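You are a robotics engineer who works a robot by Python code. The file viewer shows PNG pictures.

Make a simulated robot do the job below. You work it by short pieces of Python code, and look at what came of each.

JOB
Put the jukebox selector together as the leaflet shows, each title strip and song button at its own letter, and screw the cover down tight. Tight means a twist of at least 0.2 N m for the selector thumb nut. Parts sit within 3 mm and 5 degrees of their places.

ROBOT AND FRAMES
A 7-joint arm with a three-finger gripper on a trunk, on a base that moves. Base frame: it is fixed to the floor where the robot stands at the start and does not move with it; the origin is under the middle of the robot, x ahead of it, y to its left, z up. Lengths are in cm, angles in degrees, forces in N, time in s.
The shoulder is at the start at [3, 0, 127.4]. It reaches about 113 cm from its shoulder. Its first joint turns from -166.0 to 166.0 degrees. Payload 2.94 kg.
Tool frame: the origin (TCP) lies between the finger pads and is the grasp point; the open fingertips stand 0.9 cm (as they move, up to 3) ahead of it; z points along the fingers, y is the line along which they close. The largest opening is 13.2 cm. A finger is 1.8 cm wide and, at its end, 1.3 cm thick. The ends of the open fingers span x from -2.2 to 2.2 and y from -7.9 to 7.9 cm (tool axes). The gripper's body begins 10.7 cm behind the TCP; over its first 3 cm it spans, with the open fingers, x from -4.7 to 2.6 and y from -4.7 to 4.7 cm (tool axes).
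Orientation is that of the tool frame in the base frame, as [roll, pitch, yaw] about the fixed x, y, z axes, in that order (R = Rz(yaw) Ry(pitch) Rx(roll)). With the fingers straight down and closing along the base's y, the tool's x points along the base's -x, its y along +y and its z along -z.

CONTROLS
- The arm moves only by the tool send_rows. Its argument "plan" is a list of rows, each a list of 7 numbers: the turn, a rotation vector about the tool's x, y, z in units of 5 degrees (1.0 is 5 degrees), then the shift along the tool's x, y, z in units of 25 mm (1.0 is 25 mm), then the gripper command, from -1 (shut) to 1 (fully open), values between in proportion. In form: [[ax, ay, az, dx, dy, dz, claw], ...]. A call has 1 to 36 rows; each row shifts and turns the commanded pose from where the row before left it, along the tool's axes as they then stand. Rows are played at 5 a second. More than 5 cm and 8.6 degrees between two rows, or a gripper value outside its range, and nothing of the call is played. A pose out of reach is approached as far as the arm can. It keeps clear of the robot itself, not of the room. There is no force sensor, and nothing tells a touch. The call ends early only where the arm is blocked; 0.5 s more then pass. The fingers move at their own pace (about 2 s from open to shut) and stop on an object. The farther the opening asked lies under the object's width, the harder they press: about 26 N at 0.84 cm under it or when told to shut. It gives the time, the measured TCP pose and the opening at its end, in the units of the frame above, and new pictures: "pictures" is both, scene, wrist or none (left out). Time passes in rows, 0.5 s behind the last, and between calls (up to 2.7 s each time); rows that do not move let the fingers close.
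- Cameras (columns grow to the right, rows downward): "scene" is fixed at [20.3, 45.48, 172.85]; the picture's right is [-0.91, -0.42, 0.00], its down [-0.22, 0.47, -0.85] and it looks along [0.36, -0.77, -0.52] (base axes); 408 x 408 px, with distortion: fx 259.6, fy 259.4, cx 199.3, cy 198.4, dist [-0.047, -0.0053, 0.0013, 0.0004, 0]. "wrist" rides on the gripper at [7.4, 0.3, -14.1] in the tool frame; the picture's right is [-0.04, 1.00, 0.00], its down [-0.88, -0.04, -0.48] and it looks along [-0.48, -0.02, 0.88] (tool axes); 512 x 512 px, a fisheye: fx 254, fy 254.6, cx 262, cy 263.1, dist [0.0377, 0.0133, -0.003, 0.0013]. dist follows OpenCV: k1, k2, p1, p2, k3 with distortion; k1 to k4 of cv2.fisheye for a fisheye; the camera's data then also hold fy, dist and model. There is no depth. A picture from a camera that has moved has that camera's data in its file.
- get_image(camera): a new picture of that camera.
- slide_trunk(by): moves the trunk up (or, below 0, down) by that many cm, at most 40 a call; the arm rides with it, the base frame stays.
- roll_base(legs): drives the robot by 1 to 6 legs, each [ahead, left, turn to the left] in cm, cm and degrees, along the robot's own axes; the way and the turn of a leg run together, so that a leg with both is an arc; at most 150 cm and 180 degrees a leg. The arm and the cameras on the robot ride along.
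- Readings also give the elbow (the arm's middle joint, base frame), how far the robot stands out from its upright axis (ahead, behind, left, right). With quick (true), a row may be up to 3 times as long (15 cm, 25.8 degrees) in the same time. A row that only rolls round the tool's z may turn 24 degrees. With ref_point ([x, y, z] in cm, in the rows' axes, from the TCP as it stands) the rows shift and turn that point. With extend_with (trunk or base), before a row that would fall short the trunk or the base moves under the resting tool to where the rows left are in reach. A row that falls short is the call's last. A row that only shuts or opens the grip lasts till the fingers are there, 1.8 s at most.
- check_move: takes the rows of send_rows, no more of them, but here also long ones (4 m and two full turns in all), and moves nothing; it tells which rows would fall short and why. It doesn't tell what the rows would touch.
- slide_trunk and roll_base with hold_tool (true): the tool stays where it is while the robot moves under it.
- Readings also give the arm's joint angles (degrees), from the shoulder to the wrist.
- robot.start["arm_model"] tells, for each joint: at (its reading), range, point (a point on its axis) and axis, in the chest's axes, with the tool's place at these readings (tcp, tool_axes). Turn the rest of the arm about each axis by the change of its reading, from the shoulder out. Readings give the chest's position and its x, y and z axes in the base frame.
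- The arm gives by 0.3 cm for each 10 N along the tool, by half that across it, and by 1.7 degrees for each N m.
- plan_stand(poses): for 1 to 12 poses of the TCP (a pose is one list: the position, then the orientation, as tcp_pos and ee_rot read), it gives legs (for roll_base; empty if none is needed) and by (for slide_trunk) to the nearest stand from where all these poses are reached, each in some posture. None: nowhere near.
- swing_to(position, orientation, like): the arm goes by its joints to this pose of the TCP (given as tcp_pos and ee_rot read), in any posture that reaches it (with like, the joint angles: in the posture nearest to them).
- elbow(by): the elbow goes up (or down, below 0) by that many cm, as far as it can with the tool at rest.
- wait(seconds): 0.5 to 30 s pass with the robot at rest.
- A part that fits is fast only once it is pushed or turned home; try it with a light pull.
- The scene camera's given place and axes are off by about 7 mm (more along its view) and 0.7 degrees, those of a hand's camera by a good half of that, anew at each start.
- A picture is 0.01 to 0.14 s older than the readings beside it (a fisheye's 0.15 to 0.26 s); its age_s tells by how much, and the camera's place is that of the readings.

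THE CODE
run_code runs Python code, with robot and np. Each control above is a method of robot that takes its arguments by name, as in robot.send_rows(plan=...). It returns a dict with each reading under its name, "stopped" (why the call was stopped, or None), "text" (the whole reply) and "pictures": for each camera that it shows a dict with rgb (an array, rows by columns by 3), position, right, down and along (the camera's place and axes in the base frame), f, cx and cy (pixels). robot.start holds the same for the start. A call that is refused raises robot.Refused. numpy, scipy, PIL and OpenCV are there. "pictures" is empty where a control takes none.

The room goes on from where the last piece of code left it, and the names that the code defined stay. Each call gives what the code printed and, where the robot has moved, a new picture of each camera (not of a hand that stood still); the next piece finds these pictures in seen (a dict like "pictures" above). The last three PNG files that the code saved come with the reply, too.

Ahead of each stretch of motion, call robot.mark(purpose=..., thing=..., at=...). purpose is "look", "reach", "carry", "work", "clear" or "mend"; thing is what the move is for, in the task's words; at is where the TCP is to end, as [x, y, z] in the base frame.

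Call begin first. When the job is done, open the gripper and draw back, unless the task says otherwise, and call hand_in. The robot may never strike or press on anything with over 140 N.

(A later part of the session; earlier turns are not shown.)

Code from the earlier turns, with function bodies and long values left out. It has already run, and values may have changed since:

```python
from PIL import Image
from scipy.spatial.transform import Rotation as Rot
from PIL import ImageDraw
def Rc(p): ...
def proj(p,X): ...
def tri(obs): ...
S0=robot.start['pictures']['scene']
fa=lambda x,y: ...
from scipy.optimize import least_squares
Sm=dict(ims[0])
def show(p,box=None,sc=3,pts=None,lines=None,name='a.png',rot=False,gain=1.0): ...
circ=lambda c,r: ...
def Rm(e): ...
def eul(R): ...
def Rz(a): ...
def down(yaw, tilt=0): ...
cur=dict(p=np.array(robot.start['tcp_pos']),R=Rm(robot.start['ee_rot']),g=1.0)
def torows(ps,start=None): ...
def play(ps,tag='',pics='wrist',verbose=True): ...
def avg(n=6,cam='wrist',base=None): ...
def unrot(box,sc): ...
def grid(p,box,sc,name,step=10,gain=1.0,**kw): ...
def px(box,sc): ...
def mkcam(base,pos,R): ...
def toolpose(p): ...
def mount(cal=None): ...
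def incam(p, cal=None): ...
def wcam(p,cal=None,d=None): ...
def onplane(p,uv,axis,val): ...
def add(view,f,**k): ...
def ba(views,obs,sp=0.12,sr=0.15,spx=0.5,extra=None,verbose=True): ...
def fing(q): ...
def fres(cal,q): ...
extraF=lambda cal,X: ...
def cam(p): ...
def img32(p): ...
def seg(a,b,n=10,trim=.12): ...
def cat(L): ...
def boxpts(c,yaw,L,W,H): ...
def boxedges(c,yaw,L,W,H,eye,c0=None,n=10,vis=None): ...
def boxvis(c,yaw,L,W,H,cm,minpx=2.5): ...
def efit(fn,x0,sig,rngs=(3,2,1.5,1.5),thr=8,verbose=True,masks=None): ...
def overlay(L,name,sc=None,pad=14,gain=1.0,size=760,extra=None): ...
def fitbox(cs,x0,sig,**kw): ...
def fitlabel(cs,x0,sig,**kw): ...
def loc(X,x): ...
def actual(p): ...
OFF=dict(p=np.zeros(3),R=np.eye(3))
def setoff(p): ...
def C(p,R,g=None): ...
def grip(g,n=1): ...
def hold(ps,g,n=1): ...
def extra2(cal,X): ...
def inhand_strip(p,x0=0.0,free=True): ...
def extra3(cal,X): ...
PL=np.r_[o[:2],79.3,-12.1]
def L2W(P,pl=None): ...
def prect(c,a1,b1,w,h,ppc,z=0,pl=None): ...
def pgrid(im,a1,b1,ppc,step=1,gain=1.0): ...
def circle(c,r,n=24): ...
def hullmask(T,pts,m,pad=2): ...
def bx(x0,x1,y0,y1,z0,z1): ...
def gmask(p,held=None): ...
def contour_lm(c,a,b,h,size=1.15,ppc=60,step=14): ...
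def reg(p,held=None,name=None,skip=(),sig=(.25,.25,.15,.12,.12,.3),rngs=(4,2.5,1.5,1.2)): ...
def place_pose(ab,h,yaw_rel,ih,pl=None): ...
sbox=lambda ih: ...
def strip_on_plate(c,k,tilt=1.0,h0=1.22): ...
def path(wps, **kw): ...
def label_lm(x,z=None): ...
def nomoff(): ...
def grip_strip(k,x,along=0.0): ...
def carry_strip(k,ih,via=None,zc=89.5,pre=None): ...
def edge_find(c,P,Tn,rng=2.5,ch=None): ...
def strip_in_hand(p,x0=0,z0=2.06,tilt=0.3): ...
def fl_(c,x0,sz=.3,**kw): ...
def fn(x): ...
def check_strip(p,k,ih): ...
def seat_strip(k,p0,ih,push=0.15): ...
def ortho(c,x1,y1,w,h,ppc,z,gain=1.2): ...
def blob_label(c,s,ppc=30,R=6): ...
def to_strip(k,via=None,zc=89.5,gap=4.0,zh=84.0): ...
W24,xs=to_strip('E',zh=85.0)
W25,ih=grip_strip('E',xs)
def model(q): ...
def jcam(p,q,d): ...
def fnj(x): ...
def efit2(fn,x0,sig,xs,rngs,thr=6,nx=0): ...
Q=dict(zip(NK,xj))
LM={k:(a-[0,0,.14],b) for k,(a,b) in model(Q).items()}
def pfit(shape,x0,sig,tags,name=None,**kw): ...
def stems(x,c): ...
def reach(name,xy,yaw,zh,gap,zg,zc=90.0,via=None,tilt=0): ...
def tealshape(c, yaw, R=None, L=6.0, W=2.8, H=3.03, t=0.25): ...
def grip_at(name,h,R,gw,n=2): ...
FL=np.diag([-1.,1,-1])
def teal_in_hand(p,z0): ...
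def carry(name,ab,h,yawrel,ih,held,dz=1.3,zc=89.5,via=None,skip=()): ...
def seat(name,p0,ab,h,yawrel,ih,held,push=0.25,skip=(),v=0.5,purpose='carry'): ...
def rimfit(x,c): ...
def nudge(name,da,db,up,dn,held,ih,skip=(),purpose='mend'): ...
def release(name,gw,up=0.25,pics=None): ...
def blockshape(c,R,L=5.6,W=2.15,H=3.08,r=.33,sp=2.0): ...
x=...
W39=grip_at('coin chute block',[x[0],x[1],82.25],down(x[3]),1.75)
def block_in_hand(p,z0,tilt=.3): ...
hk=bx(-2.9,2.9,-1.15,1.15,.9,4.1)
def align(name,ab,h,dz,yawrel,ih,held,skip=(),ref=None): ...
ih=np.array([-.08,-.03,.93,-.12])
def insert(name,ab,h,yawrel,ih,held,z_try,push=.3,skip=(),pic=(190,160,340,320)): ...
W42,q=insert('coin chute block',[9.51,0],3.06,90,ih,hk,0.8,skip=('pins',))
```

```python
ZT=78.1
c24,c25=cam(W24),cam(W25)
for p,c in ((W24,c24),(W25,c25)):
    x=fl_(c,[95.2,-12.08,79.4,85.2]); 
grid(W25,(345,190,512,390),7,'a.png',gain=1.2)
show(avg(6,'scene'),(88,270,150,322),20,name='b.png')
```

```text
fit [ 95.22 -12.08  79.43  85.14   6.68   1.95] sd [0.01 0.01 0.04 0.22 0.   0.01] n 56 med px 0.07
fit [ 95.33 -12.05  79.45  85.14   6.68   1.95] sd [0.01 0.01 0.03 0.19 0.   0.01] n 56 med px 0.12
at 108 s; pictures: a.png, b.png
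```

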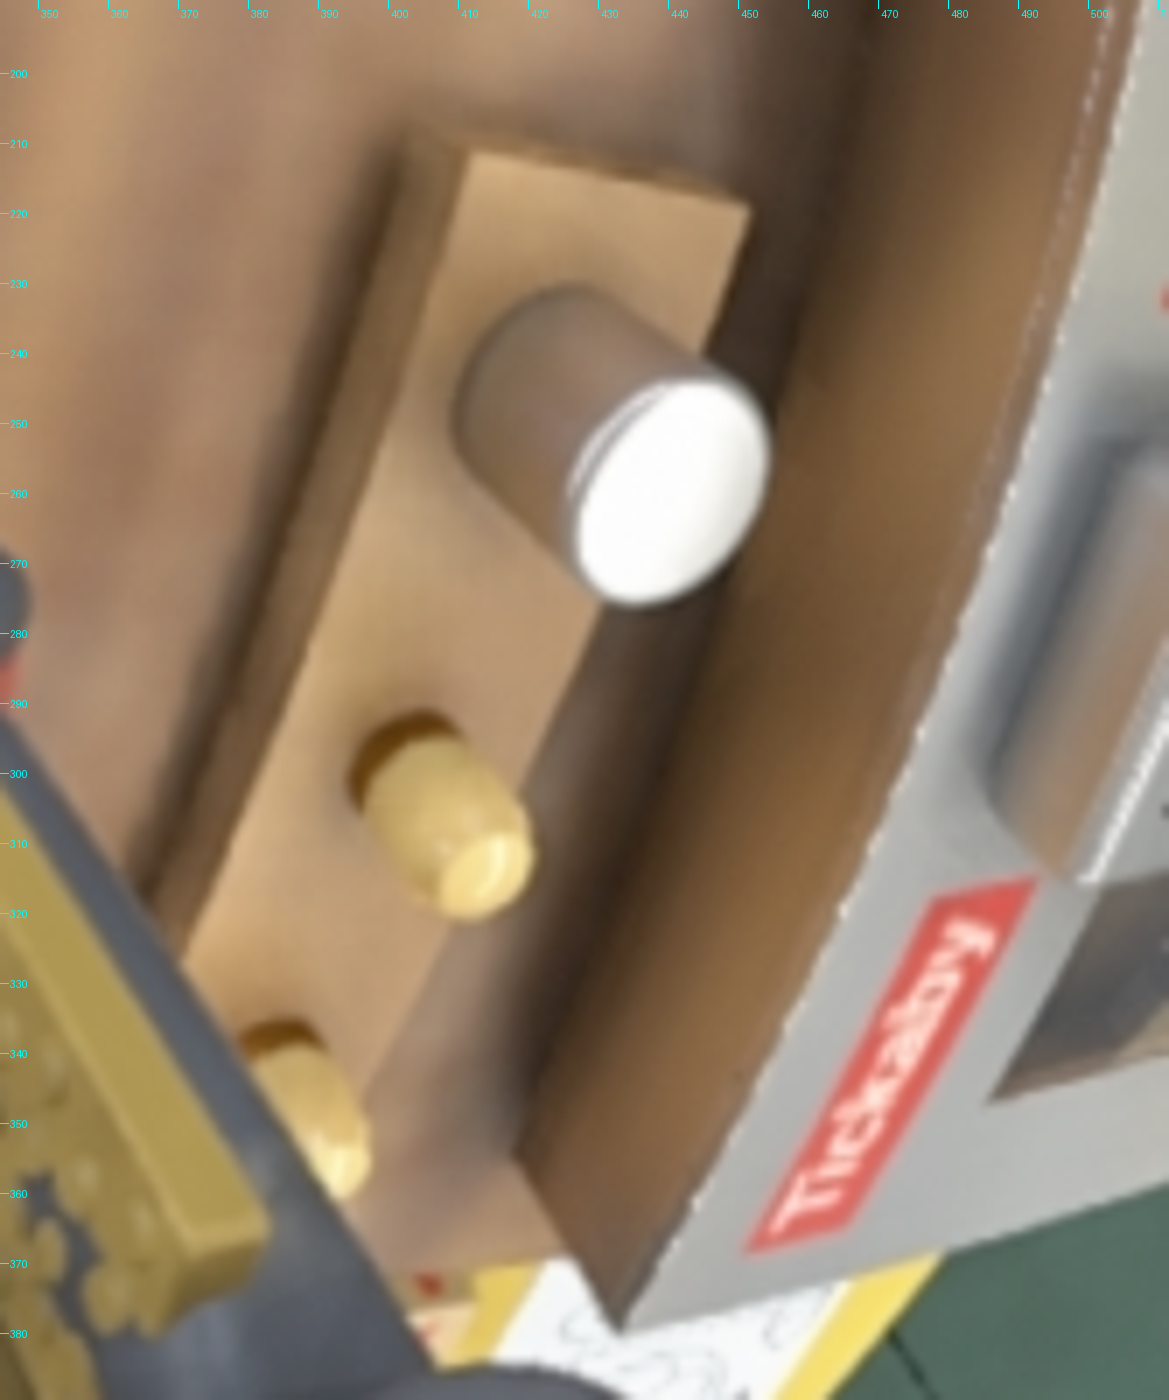

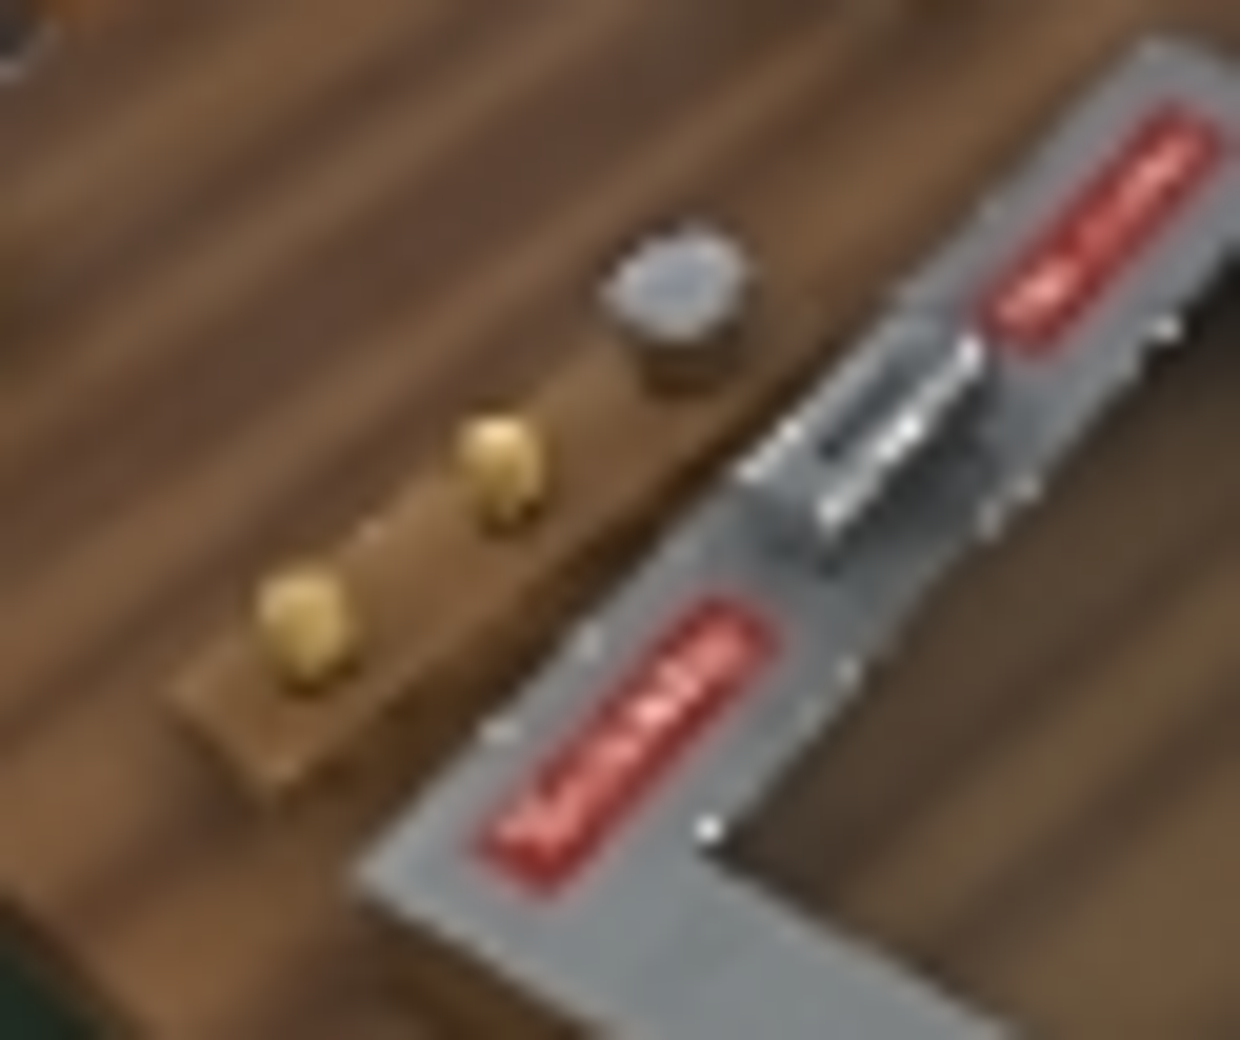

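```python
kp=[(fa(945,606),L2W([-12.4,-13,-.05])),(fa(798,776),L2W([-12.4,13,-.6])),(fa(748,510),L2W([12.45,-13,-.05])),(fa(586,652),L2W([12.45,13,-.05])),(fa(1018,516),[37.89,-64.41,79.38]),(fa(968,483),[44.2,-67.32,79.38]),(fa(932,538),[45.1,-56.98,79.38]),(fa(268,683),[95.25,-12.07,79.38]),(fa(966,416),[47.97,-79.5,79.38]),(fa(920,392),[54.5,-82.1,79.38]),(fa(675,527),[70.95,-47.69,78.4]),(fa(882,355),[61.7,-88.57,78.8]),(fa(757,581),L2W([4.66,-4.42,0])),(fa(738,652),L2W([.44,4.42,0]))]
def scam(p,d): return mkcam(p,S0['position']+d[:3],Rot.from_rotvec(np.radians(d[3:])).as_matrix()@Rc(S0))
s=least_squares(lambda d:np.r_[((proj(scam(S0,d),np.array([k[1] for k in kp]))-np.array([k[0] for k in kp]))/.4).ravel(),d[:3]/.6,d[3:]/.5],np.zeros(6),loss='soft_l1'); SD=s.x; print(SD,(s.fun[:-6]*.4).round(1))
SC=scam(Sm,SD); W25['d']=np.array([-.11,-.03,-.03,0,0,0]); W24['d']=np.array([0,0,-.02,0,0,0]); c24,c25=cam(W24),cam(W25)
f24=px((345,170),7); f25=px((345,190),7); fs=px((88,270),20)
for n,o in {'can top':[(c24,f24(505,480)),(c25,f25(672,492)),(SC,fs(678,283))],'bulb1 top':[(c24,f24(358,835)),(c25,f25(485,868)),(SC,fs(497,440))],'bulb2 top':[(c25,f25(338,1162)),(SC,fs(303,600))],
 'rack c1':[(c24,f24(330,188)),(c25,f25(472,150))],'rack c2':[(c24,f24(590,245)),(c25,f25(751,206))],'cover FL top':[(c24,f24(508,1315)),(c25,f25(620,1337)),(SC,fs(352,875))],'cover FL bot':[(c24,f24(415,1155)),(c25,f25(512,1157))],
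 'tick':[(c24,f24(626,1235)),(c25,f25(744,1254)),(SC,fs(468,852))]}.items(): print(n,*tri(o))
```

```text
[-0.05  0.06  0.03 -0.05  0.14 -0.51] [ 0.2 -0.5 -0.1  1.2 -0.4 -0.8 -0.4 -0.6 -0.3 -0.1 -0.   0.2  0.1  0.2  0.2  0.2  0.   0.1  0.2 -0.1 -0.   1.   0.2  0.1  0.1 -0.2  0.1 -0.2]
can top [ 83.01 -10.78  81.85] [array([-0.4,  0.6]), array([-0.7,  0.6]), array([ 0.3, -0.1])]
bulb1 top [84.03 -5.86 81.53] [array([-0.4, -0.1]), array([-0.5,  1.1]), array([ 0.3, -0. ])]
bulb2 top [84.98 -0.95 81.45] [array([-1.4,  1.4]), array([ 0.4, -0. ])]
rack c1 [ 84.5  -13.72  79.65] [array([ 0., -0.]), array([-0.,  0.])]
rack c2 [ 80.63 -12.87  79.58] [array([-0.1,  0.1]), array([ 0.1, -0.1])]
cover FL top [79.23  4.02 82.16] [array([0.1, 0. ]), array([-0.9,  0.7]), array([ 0.3, -0. ])]
cover FL bot [79.25  4.   78.27] [array([ 0.2, -0.1]), array([-0.3,  0.1])]
tick [77.46  2.6  82.18] [array([-0.4,  0.4]), array([-0.8,  0.7]), array([ 0.4, -0.1])]
at 108 s; pictures: none, as the robot has not moved
```

```python
release('coin chute block',2.95,up=.45)
W43=reach('silver can',[83.0,-10.8],78.0,85.7,3.7,82.9,zc=89.5)
c=cam(W43); grid(c,(190,160,340,320),8,'a.png',lines=[(circ([83.0,-10.8,81.85],1.3),'red'),(circ([83.0,-10.8,79.55],1.3),'yellow')])
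```

```text
release coin chute block rows 2 t 108.9 tcp [ 64.91 -40.34  83.64] err [-0.03  0.22  0.32] rot err [ 0.34 -0.02  0.11] gap 3.0 J [32.6, 19.2, 38.3, 90.4, 0.8, 31.9, -111.2]
over silver can rows 13 t 112.6 tcp [ 82.97 -10.72  85.75] err [-0.08  0.3   0.35] rot err [-0.17  0.14 -0.1 ] gap 3.69 J [-0.5, 29.3, 31.5, 76.9, -0.1, 42.2, -77.4]
at 113 s; pictures: scene, wrist, a.png
```

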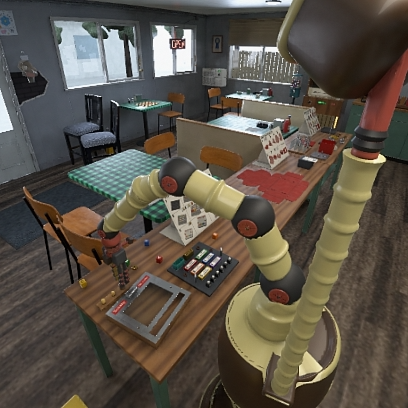

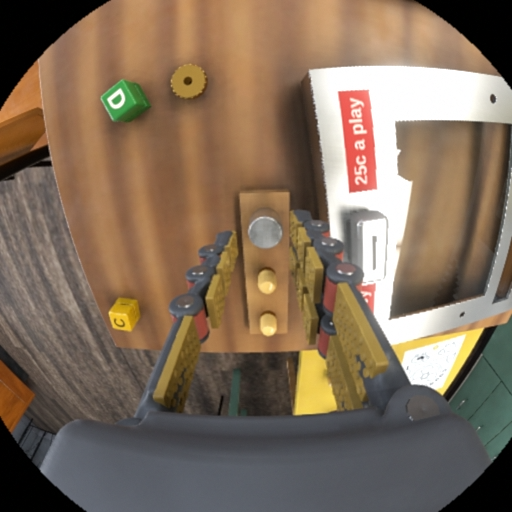

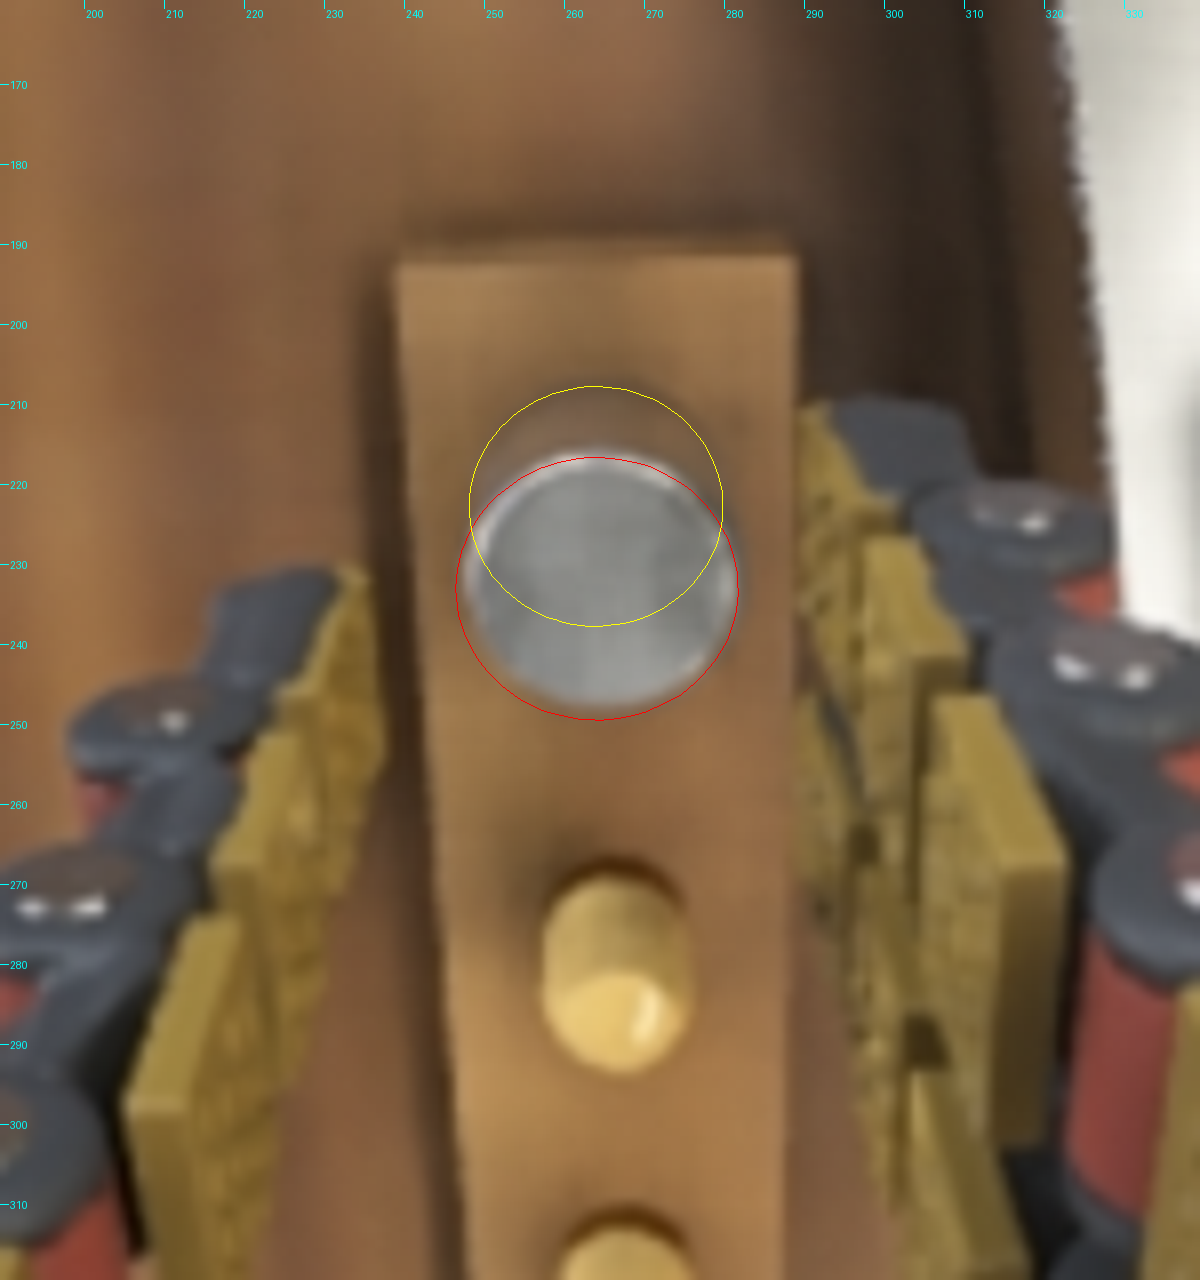

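```python
RV=[W43,W24,W25]; rm=[gmask(p) for p in RV]
def arc(c,r,eye,n=10,half=70):
    a0=np.arctan2(eye[1]-c[1],eye[0]-c[0]); t=a0+np.radians(np.linspace(-half,half,n))
    return np.asarray(c,float)+r*np.c_[np.cos(t),np.sin(t),0*t],np.c_[-np.sin(t),np.cos(t),0*t]
def fn(x):
    out=[]
    for j,p in enumerate(RV):
        c=wcam(p,None,x[13+6*j:19+6*j]); c['mask']=rm[j]; e=c['position']
        top,_=boxpts([x[4],x[5],x[6]],x[7],16,x[8],0)
        E=[circle(x[:3],x[3],20),seg(top[0],top[1],12),seg(top[1],top[2],8),seg(top[2],top[3],12),arc([x[9],x[10],x[6]],x[11],e,8,60)]
        if j: E.append(arc([x[0],x[1],x[6]],x[12],e))
        out.append((c,)+cat(E))
    return out
x0=np.r_[83,-10.85,81.85,1.27,84.15,-5.5,79.55,78.3,3.97,84.03,-5.9,.7,1.25,np.zeros(12),-.11,-.03,-.03,0,0,0]
xr=efit(fn,x0,np.r_[.2,.2,.3,.1,.3,.3,.3,1,.1,.2,.2,.1,.1,np.tile([.1,.1,.1,.1,.1,.1],3)],rngs=(3,2,1.5,1.2),thr=5); overlay(efit.last,'a.png',size=800)
for j,p in enumerate(RV): p['d']=xr[13+6*j:19+6*j]
```

```text
fit [ 83.   -10.85  81.88   1.24  84.17  -5.45  79.48  77.62   3.96  83.94  -5.82   0.55   1.28   0.05   0.04   0.02   0.01  -0.02  -0.03  -0.01  -0.04   0.01
   0.    -0.     0.02  -0.13  -0.06  -0.06  -0.04   0.01   0.02] sd [0.06 0.07 0.11 0.01 0.07 0.06 0.12 0.16 0.03 0.06 0.09 0.03 0.02 0.07 0.06 0.07 0.1  0.1  0.09 0.07 0.06 0.07 0.09 0.1  0.09 0.07 0.06 0.07 0.09 0.1  0.09] n 167 med px 0.18
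at 113 s; pictures: a.png
```

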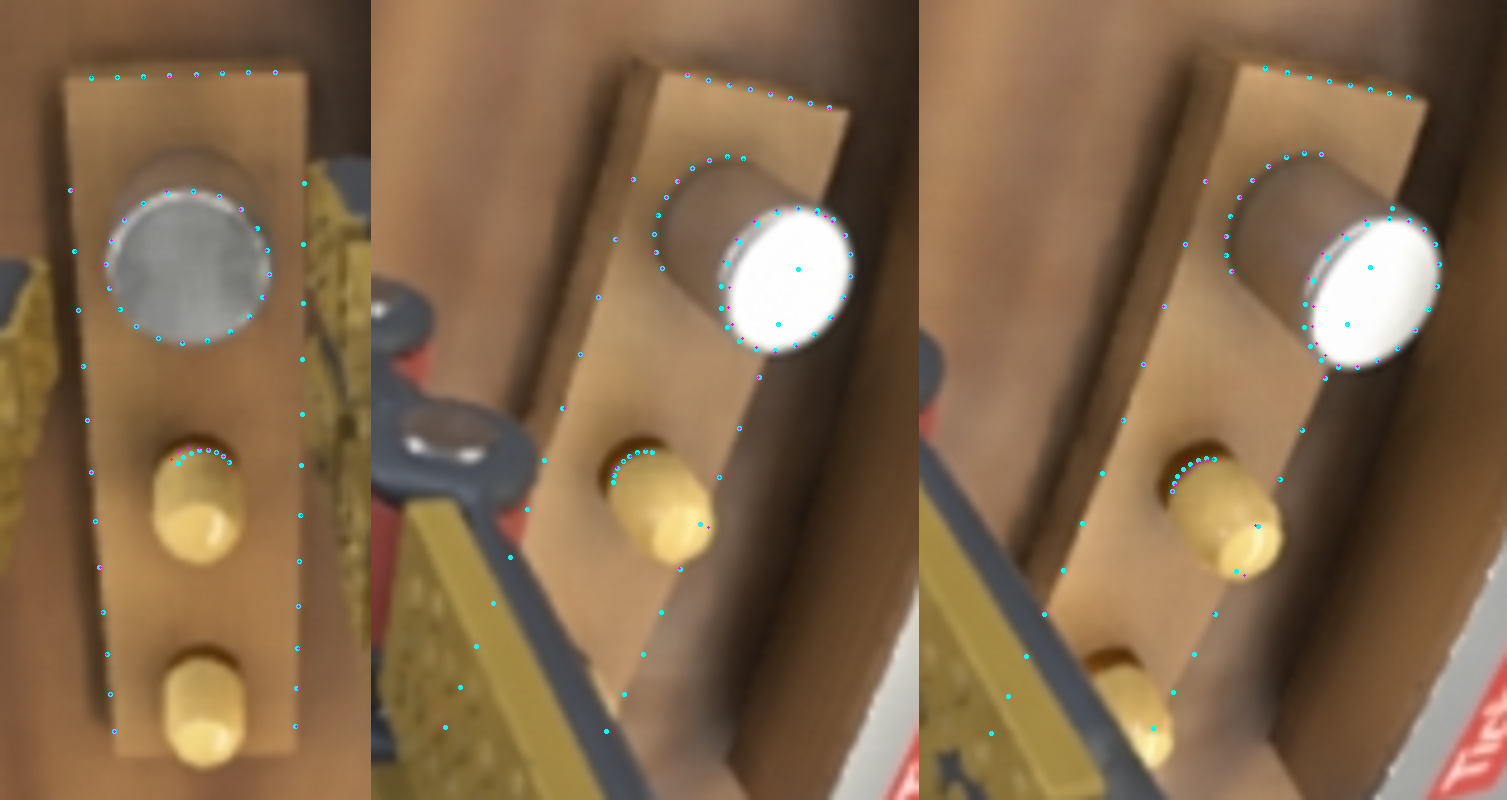

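```python
setoff(W43)
W44=grip_at('silver can',[xr[0],xr[1],82.9],down(78),2.05)
def circ_in_hand(p,z0,r,rng=(4,2.5,1.5,1.2),sz=.08):
    T=incam(p); return efit(lambda x:[(T,)+circle(x[:3],x[3],28)],[0,0,z0,r],[.3,.2,sz,.03],rngs=rng,thr=6)
ih=circ_in_hand(W44,1.02,1.24); overlay(efit.last,'a.png',pad=40,size=1000,gain=1.2)
c=cam(W44); c['mask']=gmask(W44)
def rackreg(p,held=None):
    m=gmask(p,held); top,_=boxpts(xr[4:7],xr[7],16,xr[8],0); P,Tn=cat([seg(top[0],top[1],20),seg(top[1],top[2],10),seg(top[2],top[3],20)])
    return efit(lambda d:[(dict(wcam(p,None,d),mask=m),P,Tn)],np.zeros(6),[.2,.2,.12,.1,.1,.2],rngs=(3,2,1.5),thr=5)
rackreg(W44)
```

```text
grip silver can rows 6 t 114.6 tcp [ 82.7  -11.15  82.91] err [-0.19  0.16  0.3 ] rot err [ 0.3  -0.   -0.21] gap 2.53 J [0.1, 31.2, 32.5, 76.3, 0.8, 39.7, -78.6]
fit [-0.29 -0.07  1.01  1.24] sd [0.04 0.01 0.08 0.01] n 28 med px 0.2
fit [ 0.07  0.17 -0.01 -0.    0.   -0.05] sd [0.04 0.03 0.1  0.1  0.1  0.17] n 20 med px 0.1
at 115 s; pictures: scene, wrist, a.png
```

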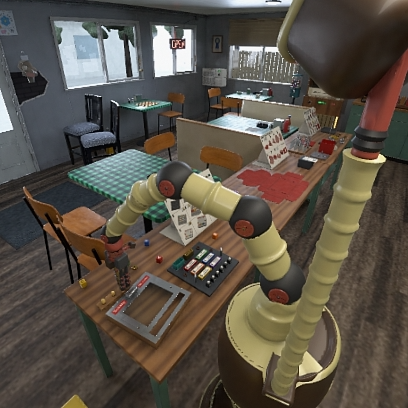

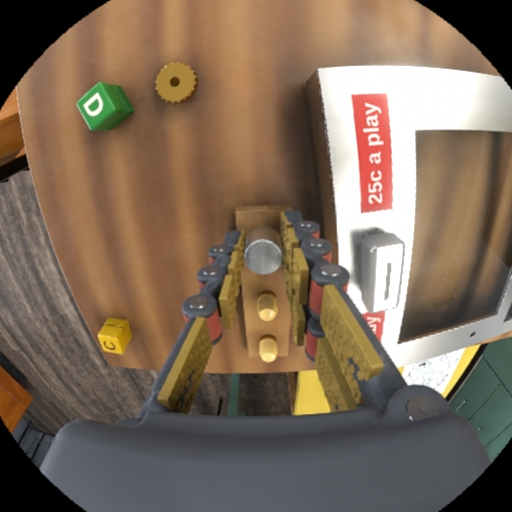

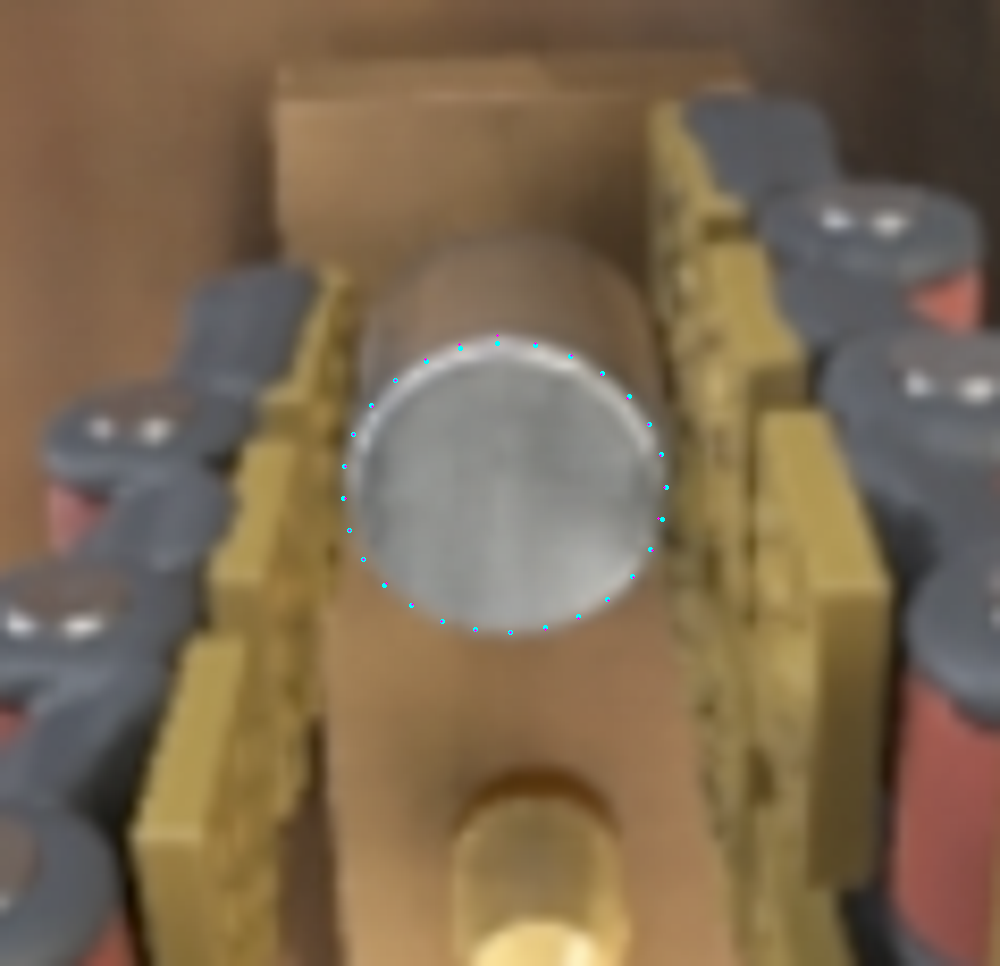

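```python
def can_in_hand(p,x0,r=1.24,rb=1.28,H=2.4,st=2.0):
    T=incam(p)
    def fn(x):
        R=Rm([x[3],x[4],0]); P,Tn=cat([circle([0,0,0],r,28),arc([0,0,H],rb,[7.2,0.3,0],18,75)]); return [(T,P@R.T+x[:3],Tn@R.T)]
    x=efit(fn,x0,[.3,.2,.06,st,st],rngs=(2.5,1.5,1.2),thr=4); print('base',x[:3]+Rm([x[3],x[4],0])@[0,0,H]); return x
xc_=can_in_hand(W44,[-.29,-.07,1.01,0,0]); overlay(efit.last,'c.png',pad=20,gain=1.4)
ih=np.r_[xc_[:3]+Rm([xc_[3],xc_[4],0])@[0,0,2.4],0]; hc=bx(-1.7,1.1,-1.35,1.35,.9,3.5)
SOCKC=np.array([Q['sCa'],Q['sCb']])
def carry(name,ab,h,yawrel,ih,held,dz=1.3,zc=89.5,via=None,skip=(),lift=0):
    nomoff(); OFF['p']=np.array([.0,-.25,-.3]); tp,TR=place_pose(ab,h,yawrel,ih)
    robot.mark(purpose='carry',thing=name,at=tp.tolist())
    up=cur['p'].copy(); up[2]=zc
    pre=[(cur['p']+[0,0,z],cur['R'],cur['g']) for z in np.arange(.6,lift+.01,.6)]
    st=dict(p=pre[-1][0],R=cur['R'],g=cur['g']) if pre else None
    ps=pre+path([(up,None,None)]+(via or [])+[C([tp[0],tp[1],max(zc-.5,tp[2]+dz+2)],TR),C(tp+[0,0,dz],TR)],blend=4,slow=(1.0,0.8),start=st)
    t=robot.check_move(plan=torows(ps[:36]))['text']
    if 'every row' not in t: print(t); return
    p=play(ps,'low '+name); avg(5,base=p)
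    reg(p,held,'a.png',skip=skip); t,R=actual(p); print('part in plate',loc(t+R@ih[:3],PL),'goal',ab,h); return p
LM.pop('pins')
W45=carry('silver can',SOCKC,.77,90,ih,hc,dz=1.9,zc=91.0,skip=('sockC',),lift=1.2)
xc_=can_in_hand(W45,xc_); overlay(efit.last,'b.png',pad=30,gain=1.4,size=900)
```

```text
fit [-0.29 -0.07  1.03 -3.49 -2.44] sd [0.02 0.01 0.04 0.49 0.39] n 46 med px 0.17
base [-0.4   0.08  3.43]
low silver can rows 19 t 119.6 tcp [ 63.25 -48.68  85.72] err [-0.19 -0.05  0.48] rot err [0.34 0.13 0.1 ] gap 2.53 J [40.2, 21.9, 35.4, 85.7, 0.2, 37.1, -118.4]
fit [-0.09  0.02 -0.22  0.07  0.09  0.11] sd [0.01 0.01 0.03 0.06 0.07 0.05] n 209 med px 0.29
tcp in plate [ 9.57 -8.42  5.99] yaw 90.02 tilt [ 0.21 -0.21]
part in plate [ 9.48 -8.01  2.57] goal [ 9.48 -7.81] 0.77
fit [-0.27 -0.07  0.97 -1.45  0.05] sd [0.02 0.01 0.04 0.47 0.41] n 46 med px 0.22
base [-0.27 -0.    3.37]
at 120 s; pictures: scene, wrist, c.png, a.png, b.png
```

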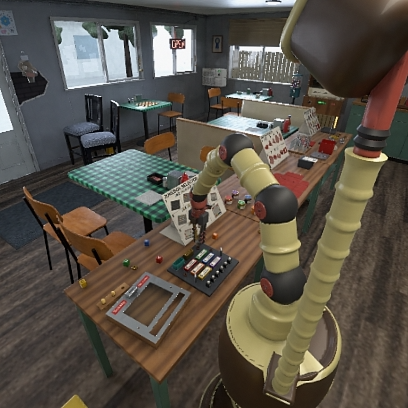

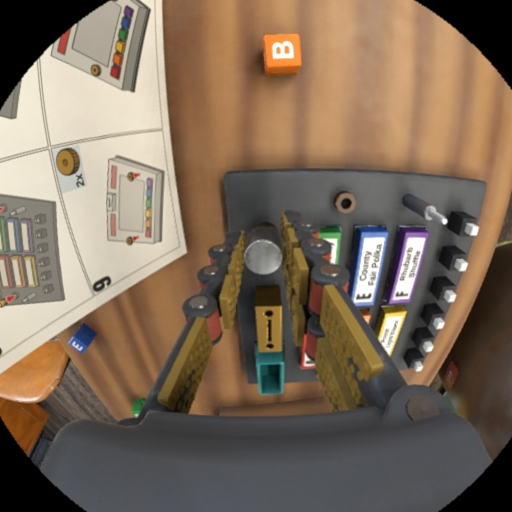

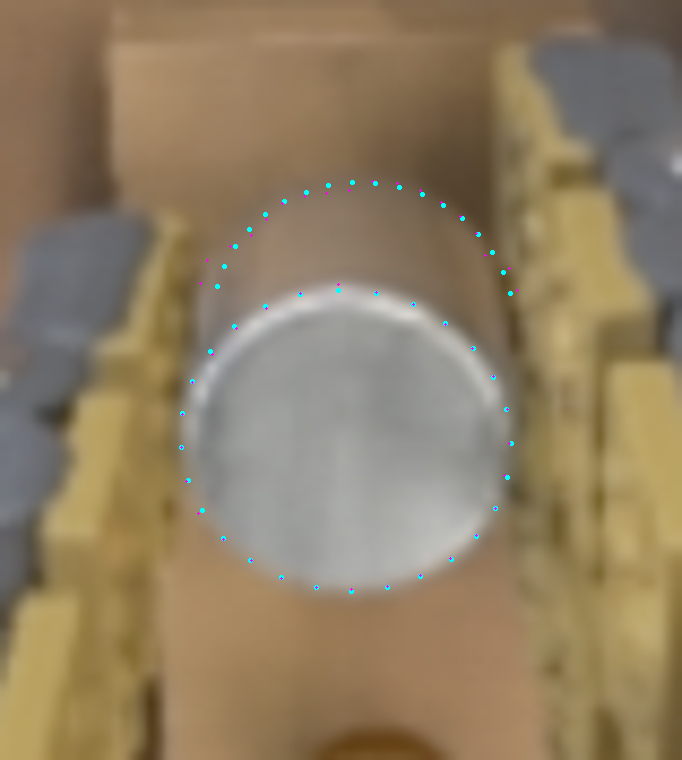

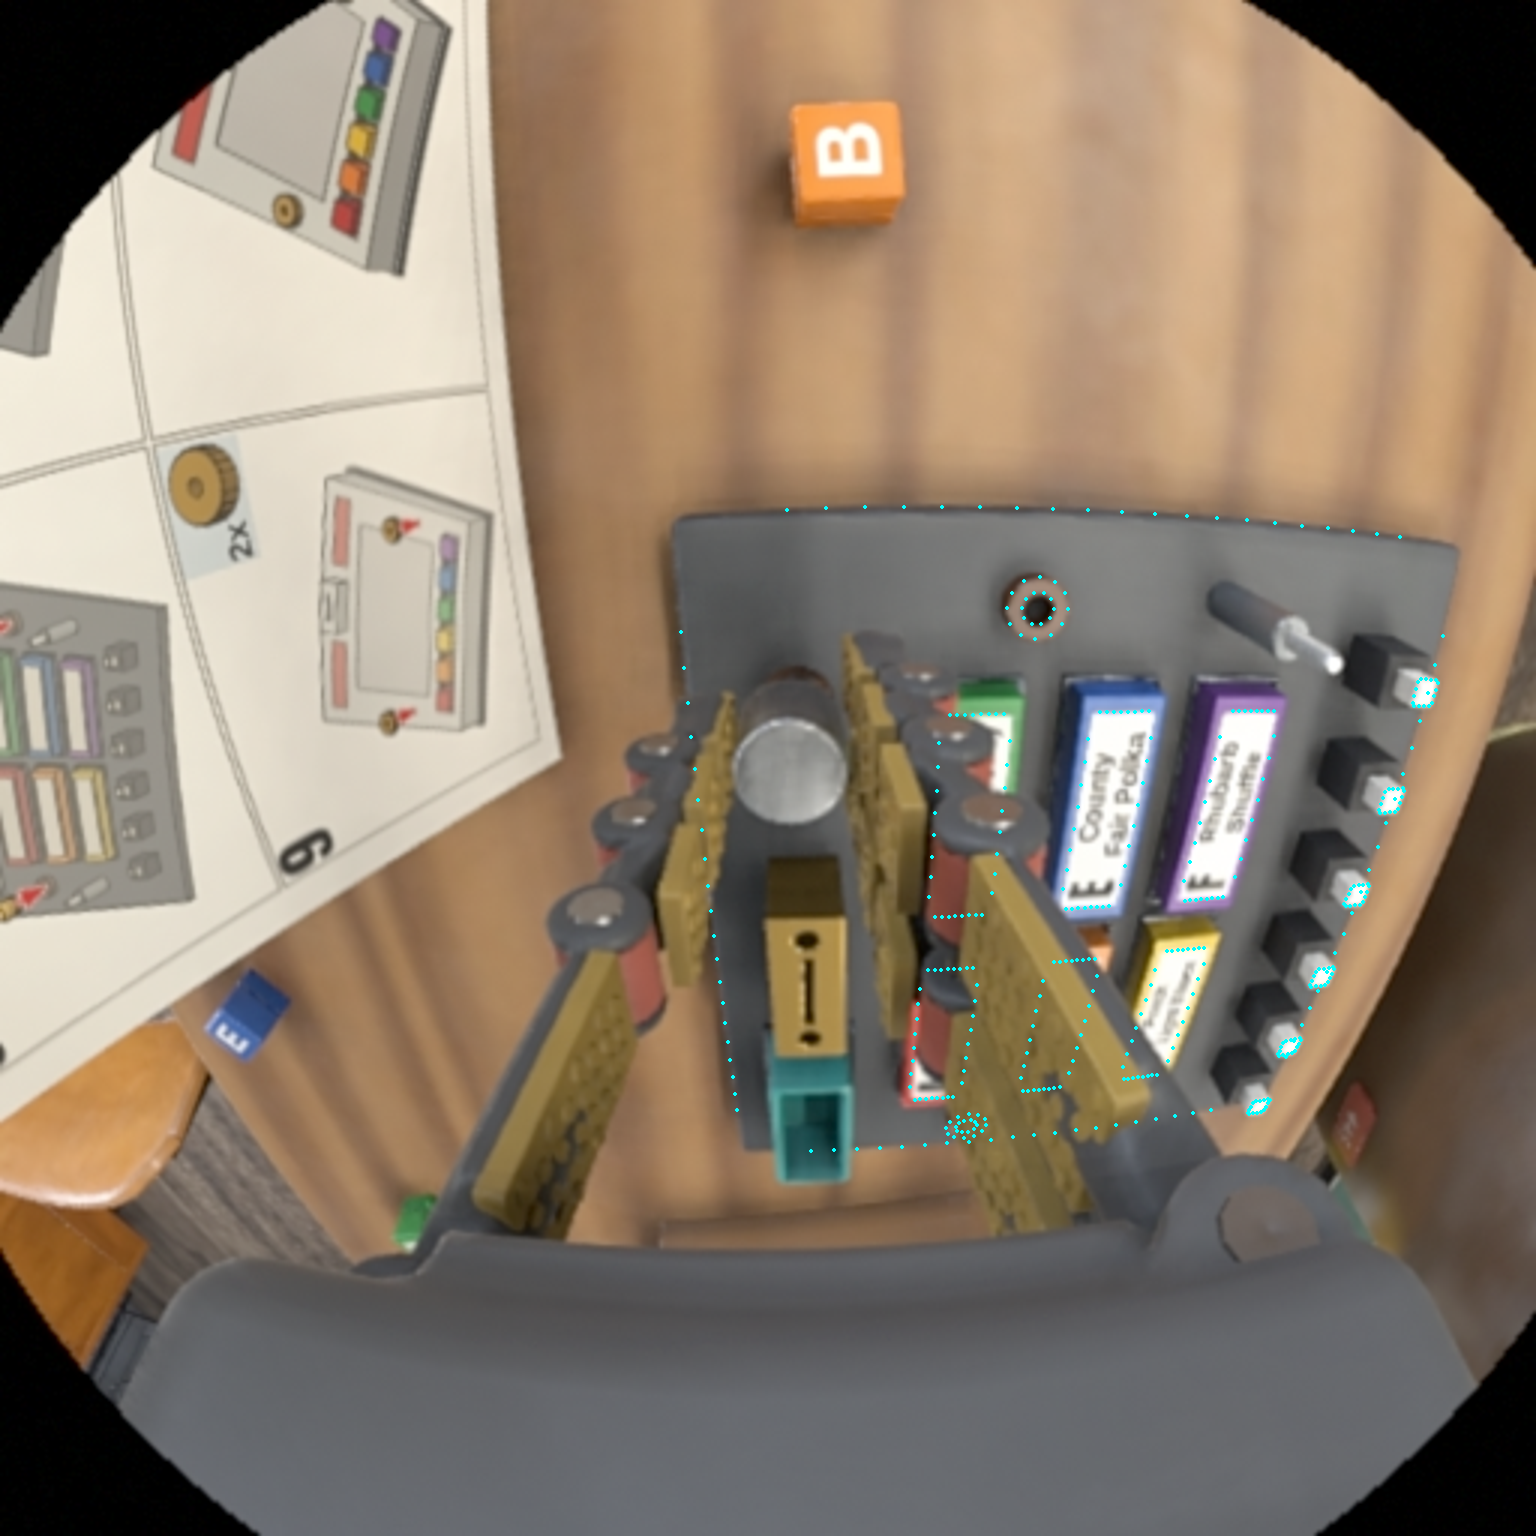

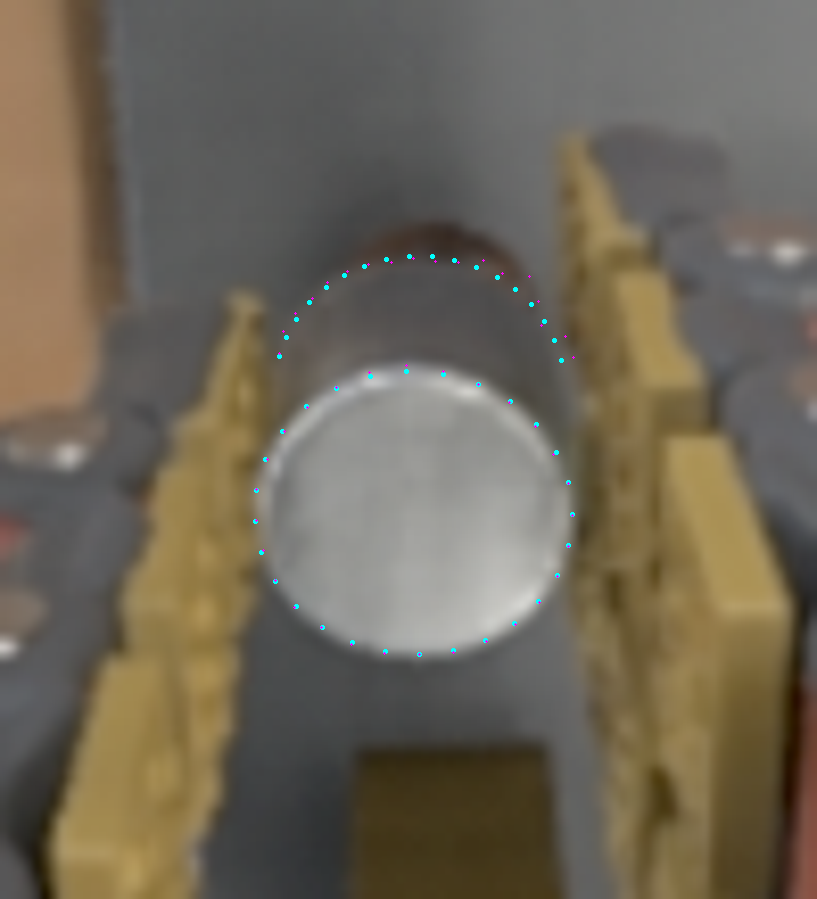

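```python
def reg(p,held=None,name=None,skip=(),sig=(.25,.25,.15,.12,.12,.3),rngs=(4,2.5,1.5,1.2),quiet=False):
    e=loc(wcam(p)['position'],PL); L=[]
    for k,(P,Tn) in LM.items():
        if k in skip: continue
        if k=='outline':
            ok=~(((P[:,1]<-12.9)&(e[1]<-12.5))|((P[:,1]>12.9)&(e[1]>12.5))|((P[:,0]>12.3)&(e[0]>12))|((P[:,0]<-12.3)&(e[0]<-12))); P,Tn=P[ok],Tn[ok]
        L.append((P,Tn))
    P,Tn=cat(L); P=L2W(P); Tn=Tn@Rz(PL[3]).T; m=gmask(p,held)
    def fn(d):
        c=wcam(p,None,d); c['mask']=m; return [(c,P,Tn)]
    p['d']=efit(fn,np.zeros(6),sig,rngs=rngs,thr=6)
    if name:
        c,P_,q=efit.last[0]; im=show(c,None,3,name=None,gain=1.3); dr=ImageDraw.Draw(im)
        for x,y in (proj(c,P_)+.5)*3: dr.ellipse([x-1.5,y-1.5,x+1.5,y+1.5],fill='cyan')
        im.save(name)
    tp,TR=actual(p); print('tcp in plate',loc(tp,PL),'yaw',(eul(TR@down(0).T)[2]-PL[3]).round(2),'tilt',eul(TR@down(0).T)[:2])
    setoff(p); c=cam(p); c['mask']=m; return c
c=reg(W45,hc,skip=('sockC',))
ih=np.array([-.29,.03,3.4,0]); t,R=actual(W45); print(loc(t+R@ih[:3],PL))
def pcirc(a,b,h,r): return L2W(circ([a,b,h],r))
grid(c,(235,210,295,280),16,'a.png',gain=1.7,lines=[(pcirc(*SOCKC,0,1.05),'cyan'),(pcirc(*SOCKC,.77,1.05),'lime')])
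```

```text
fit [-0.08 -0.06 -0.13 -0.01 -0.01 -0.02] sd [0.01 0.01 0.03 0.07 0.07 0.05] n 189 med px 0.23
tcp in plate [ 9.59 -8.5   6.09] yaw 89.89 tilt [ 0.1  -0.16]
[ 9.56 -8.2   2.69]
at 120 s; pictures: a.png
```

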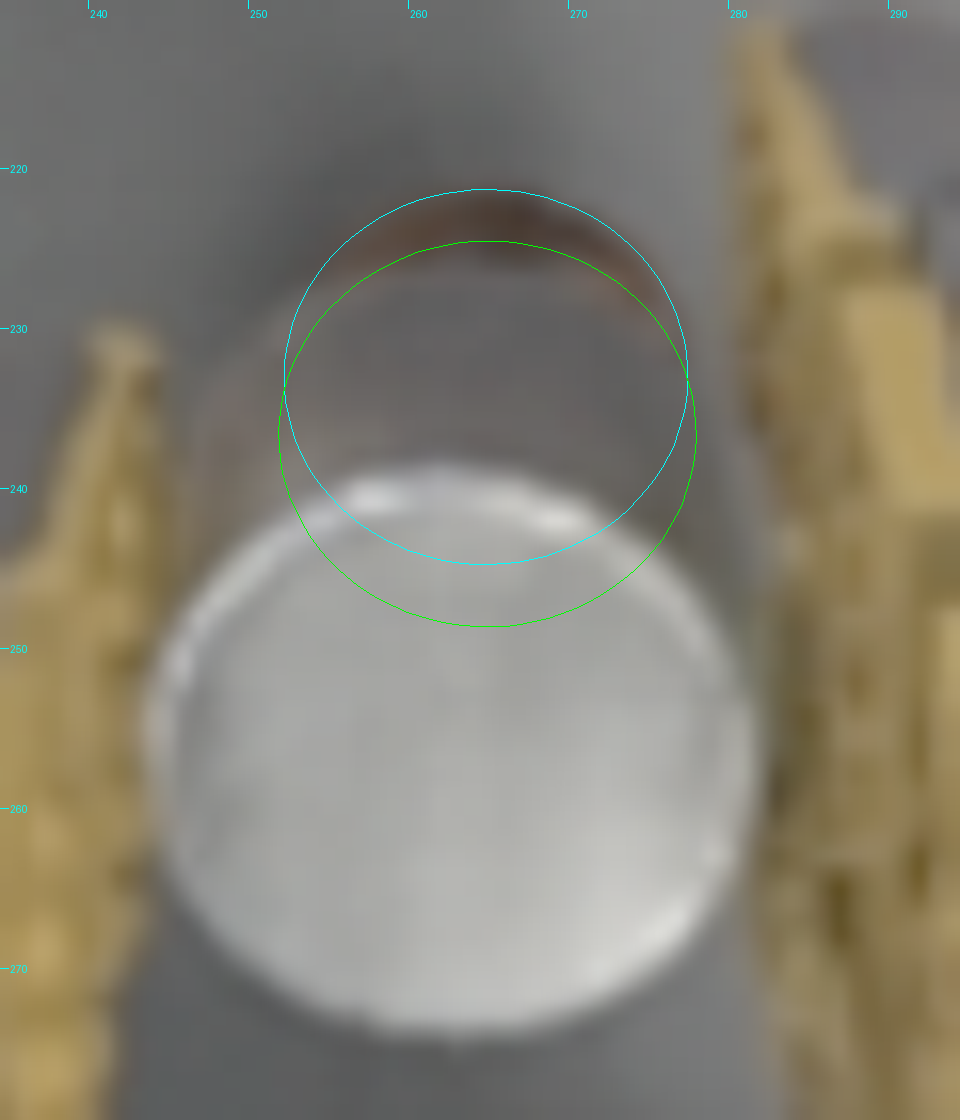

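```python
W46,q=align('silver can',SOCKC,.77,1.15,90,ih,hc,skip=('sockC',))
if np.abs(q[:2]-SOCKC).max()<.2:
    W47,q=insert('silver can',SOCKC,.77,90,ih,hc,0.3,skip=('sockC',),pic=(210,190,320,300)); xc2=can_in_hand(W47,xc_)
```

```text
align silver can rows 2 t 120.1 tcp [ 63.3  -48.22  84.72] err [-0.14  0.    0.25] rot err [-0.02  0.1  -0.01] gap 2.53 J [39.8, 22.0, 36.0, 86.1, -0.1, 35.5, -117.7]
fit [ 0.08 -0.01  0.27  0.19  0.04  0.06] sd [0.01 0.01 0.03 0.07 0.06 0.05] n 189 med px 0.19
tcp in plate [ 9.49 -8.06  5.6 ] yaw 89.95 tilt [-0.03 -0.06]
part in plate [ 9.46 -7.77  2.2 ] goal [ 9.48 -7.81]
start silver can rows 4 t 121.4 tcp [ 63.24 -48.24  84.33] err [-0.21  0.02  0.99] rot err [-0.04  0.18 -0.06] gap 2.53 J [39.6, 23.0, 36.1, 85.4, -0.6, 35.5, -117.1]
fit [ 0.01 -0.14  0.04 -0.07 -0.02  0.07] sd [0.01 0.01 0.03 0.06 0.06 0.05] n 190 med px 0.21
tcp in plate [ 9.48 -7.98  4.8 ] yaw 89.84 tilt [0.04 0.3 ]
part in plate [ 9.45 -7.71  1.4 ] lag 0.33
fit [-0.14 -0.07  0.84 -3.1  -5.64] sd [0.02 0.01 0.04 0.48 0.37] n 46 med px 0.21
base [-0.38  0.06  3.22]
at 121 s; pictures: scene, wrist, a.png
```

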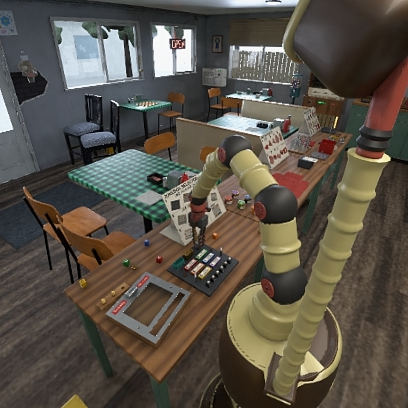

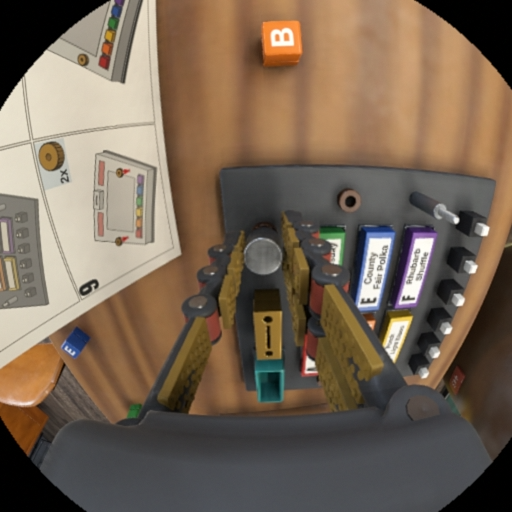

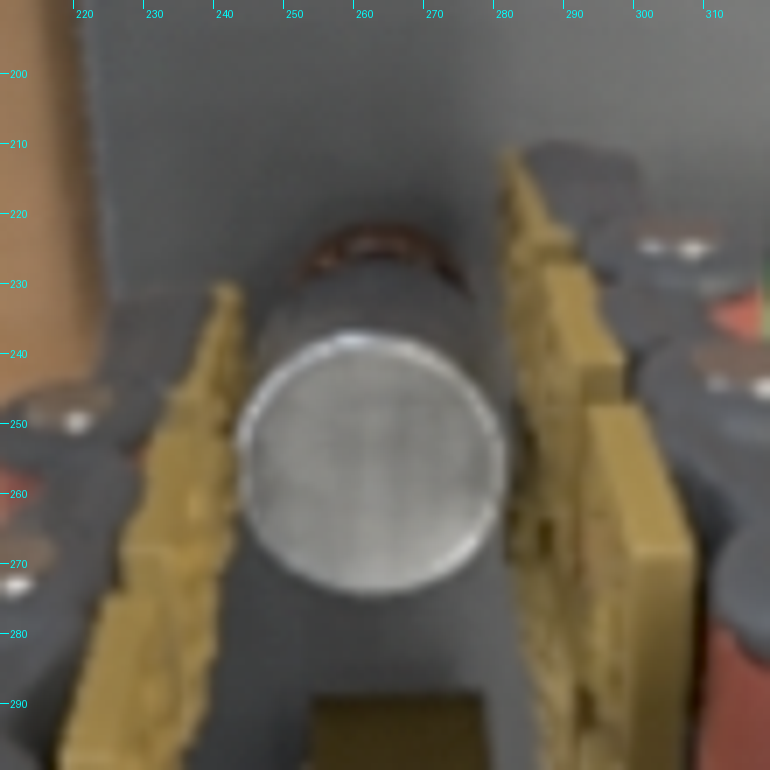

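```python
def boost(p,box,sc,lo,hi,lines=None):
    q=dict(p); q['rgb']=np.clip((img32(p)-lo)*255/(hi-lo),0,255).astype(np.uint8); return show(q,box,sc,name=None,lines=lines)
avg(10,base=W47)
def canlines(x,r=1.24,rb=1.28):
    R=Rm([x[3],x[4],0]); return [(circ([0,0,0],r)@R.T+x[:3],'red'),(circ([0,0,2.4],rb)@R.T+x[:3],'cyan')]
o=Image.new('RGB',(1680,1300))
for i,(p,x) in enumerate(((W45,xc_),(W46,xc_),(W47,xc2))):
    o.paste(boost(incam(p),(238,215,288,275),11,30,130),(560*i,0)); o.paste(boost(incam(p),(238,215,288,275),11,30,130,canlines(x)),(560*i,660))
o.save('a.png')
```

```text
at 121 s; pictures: a.png
```

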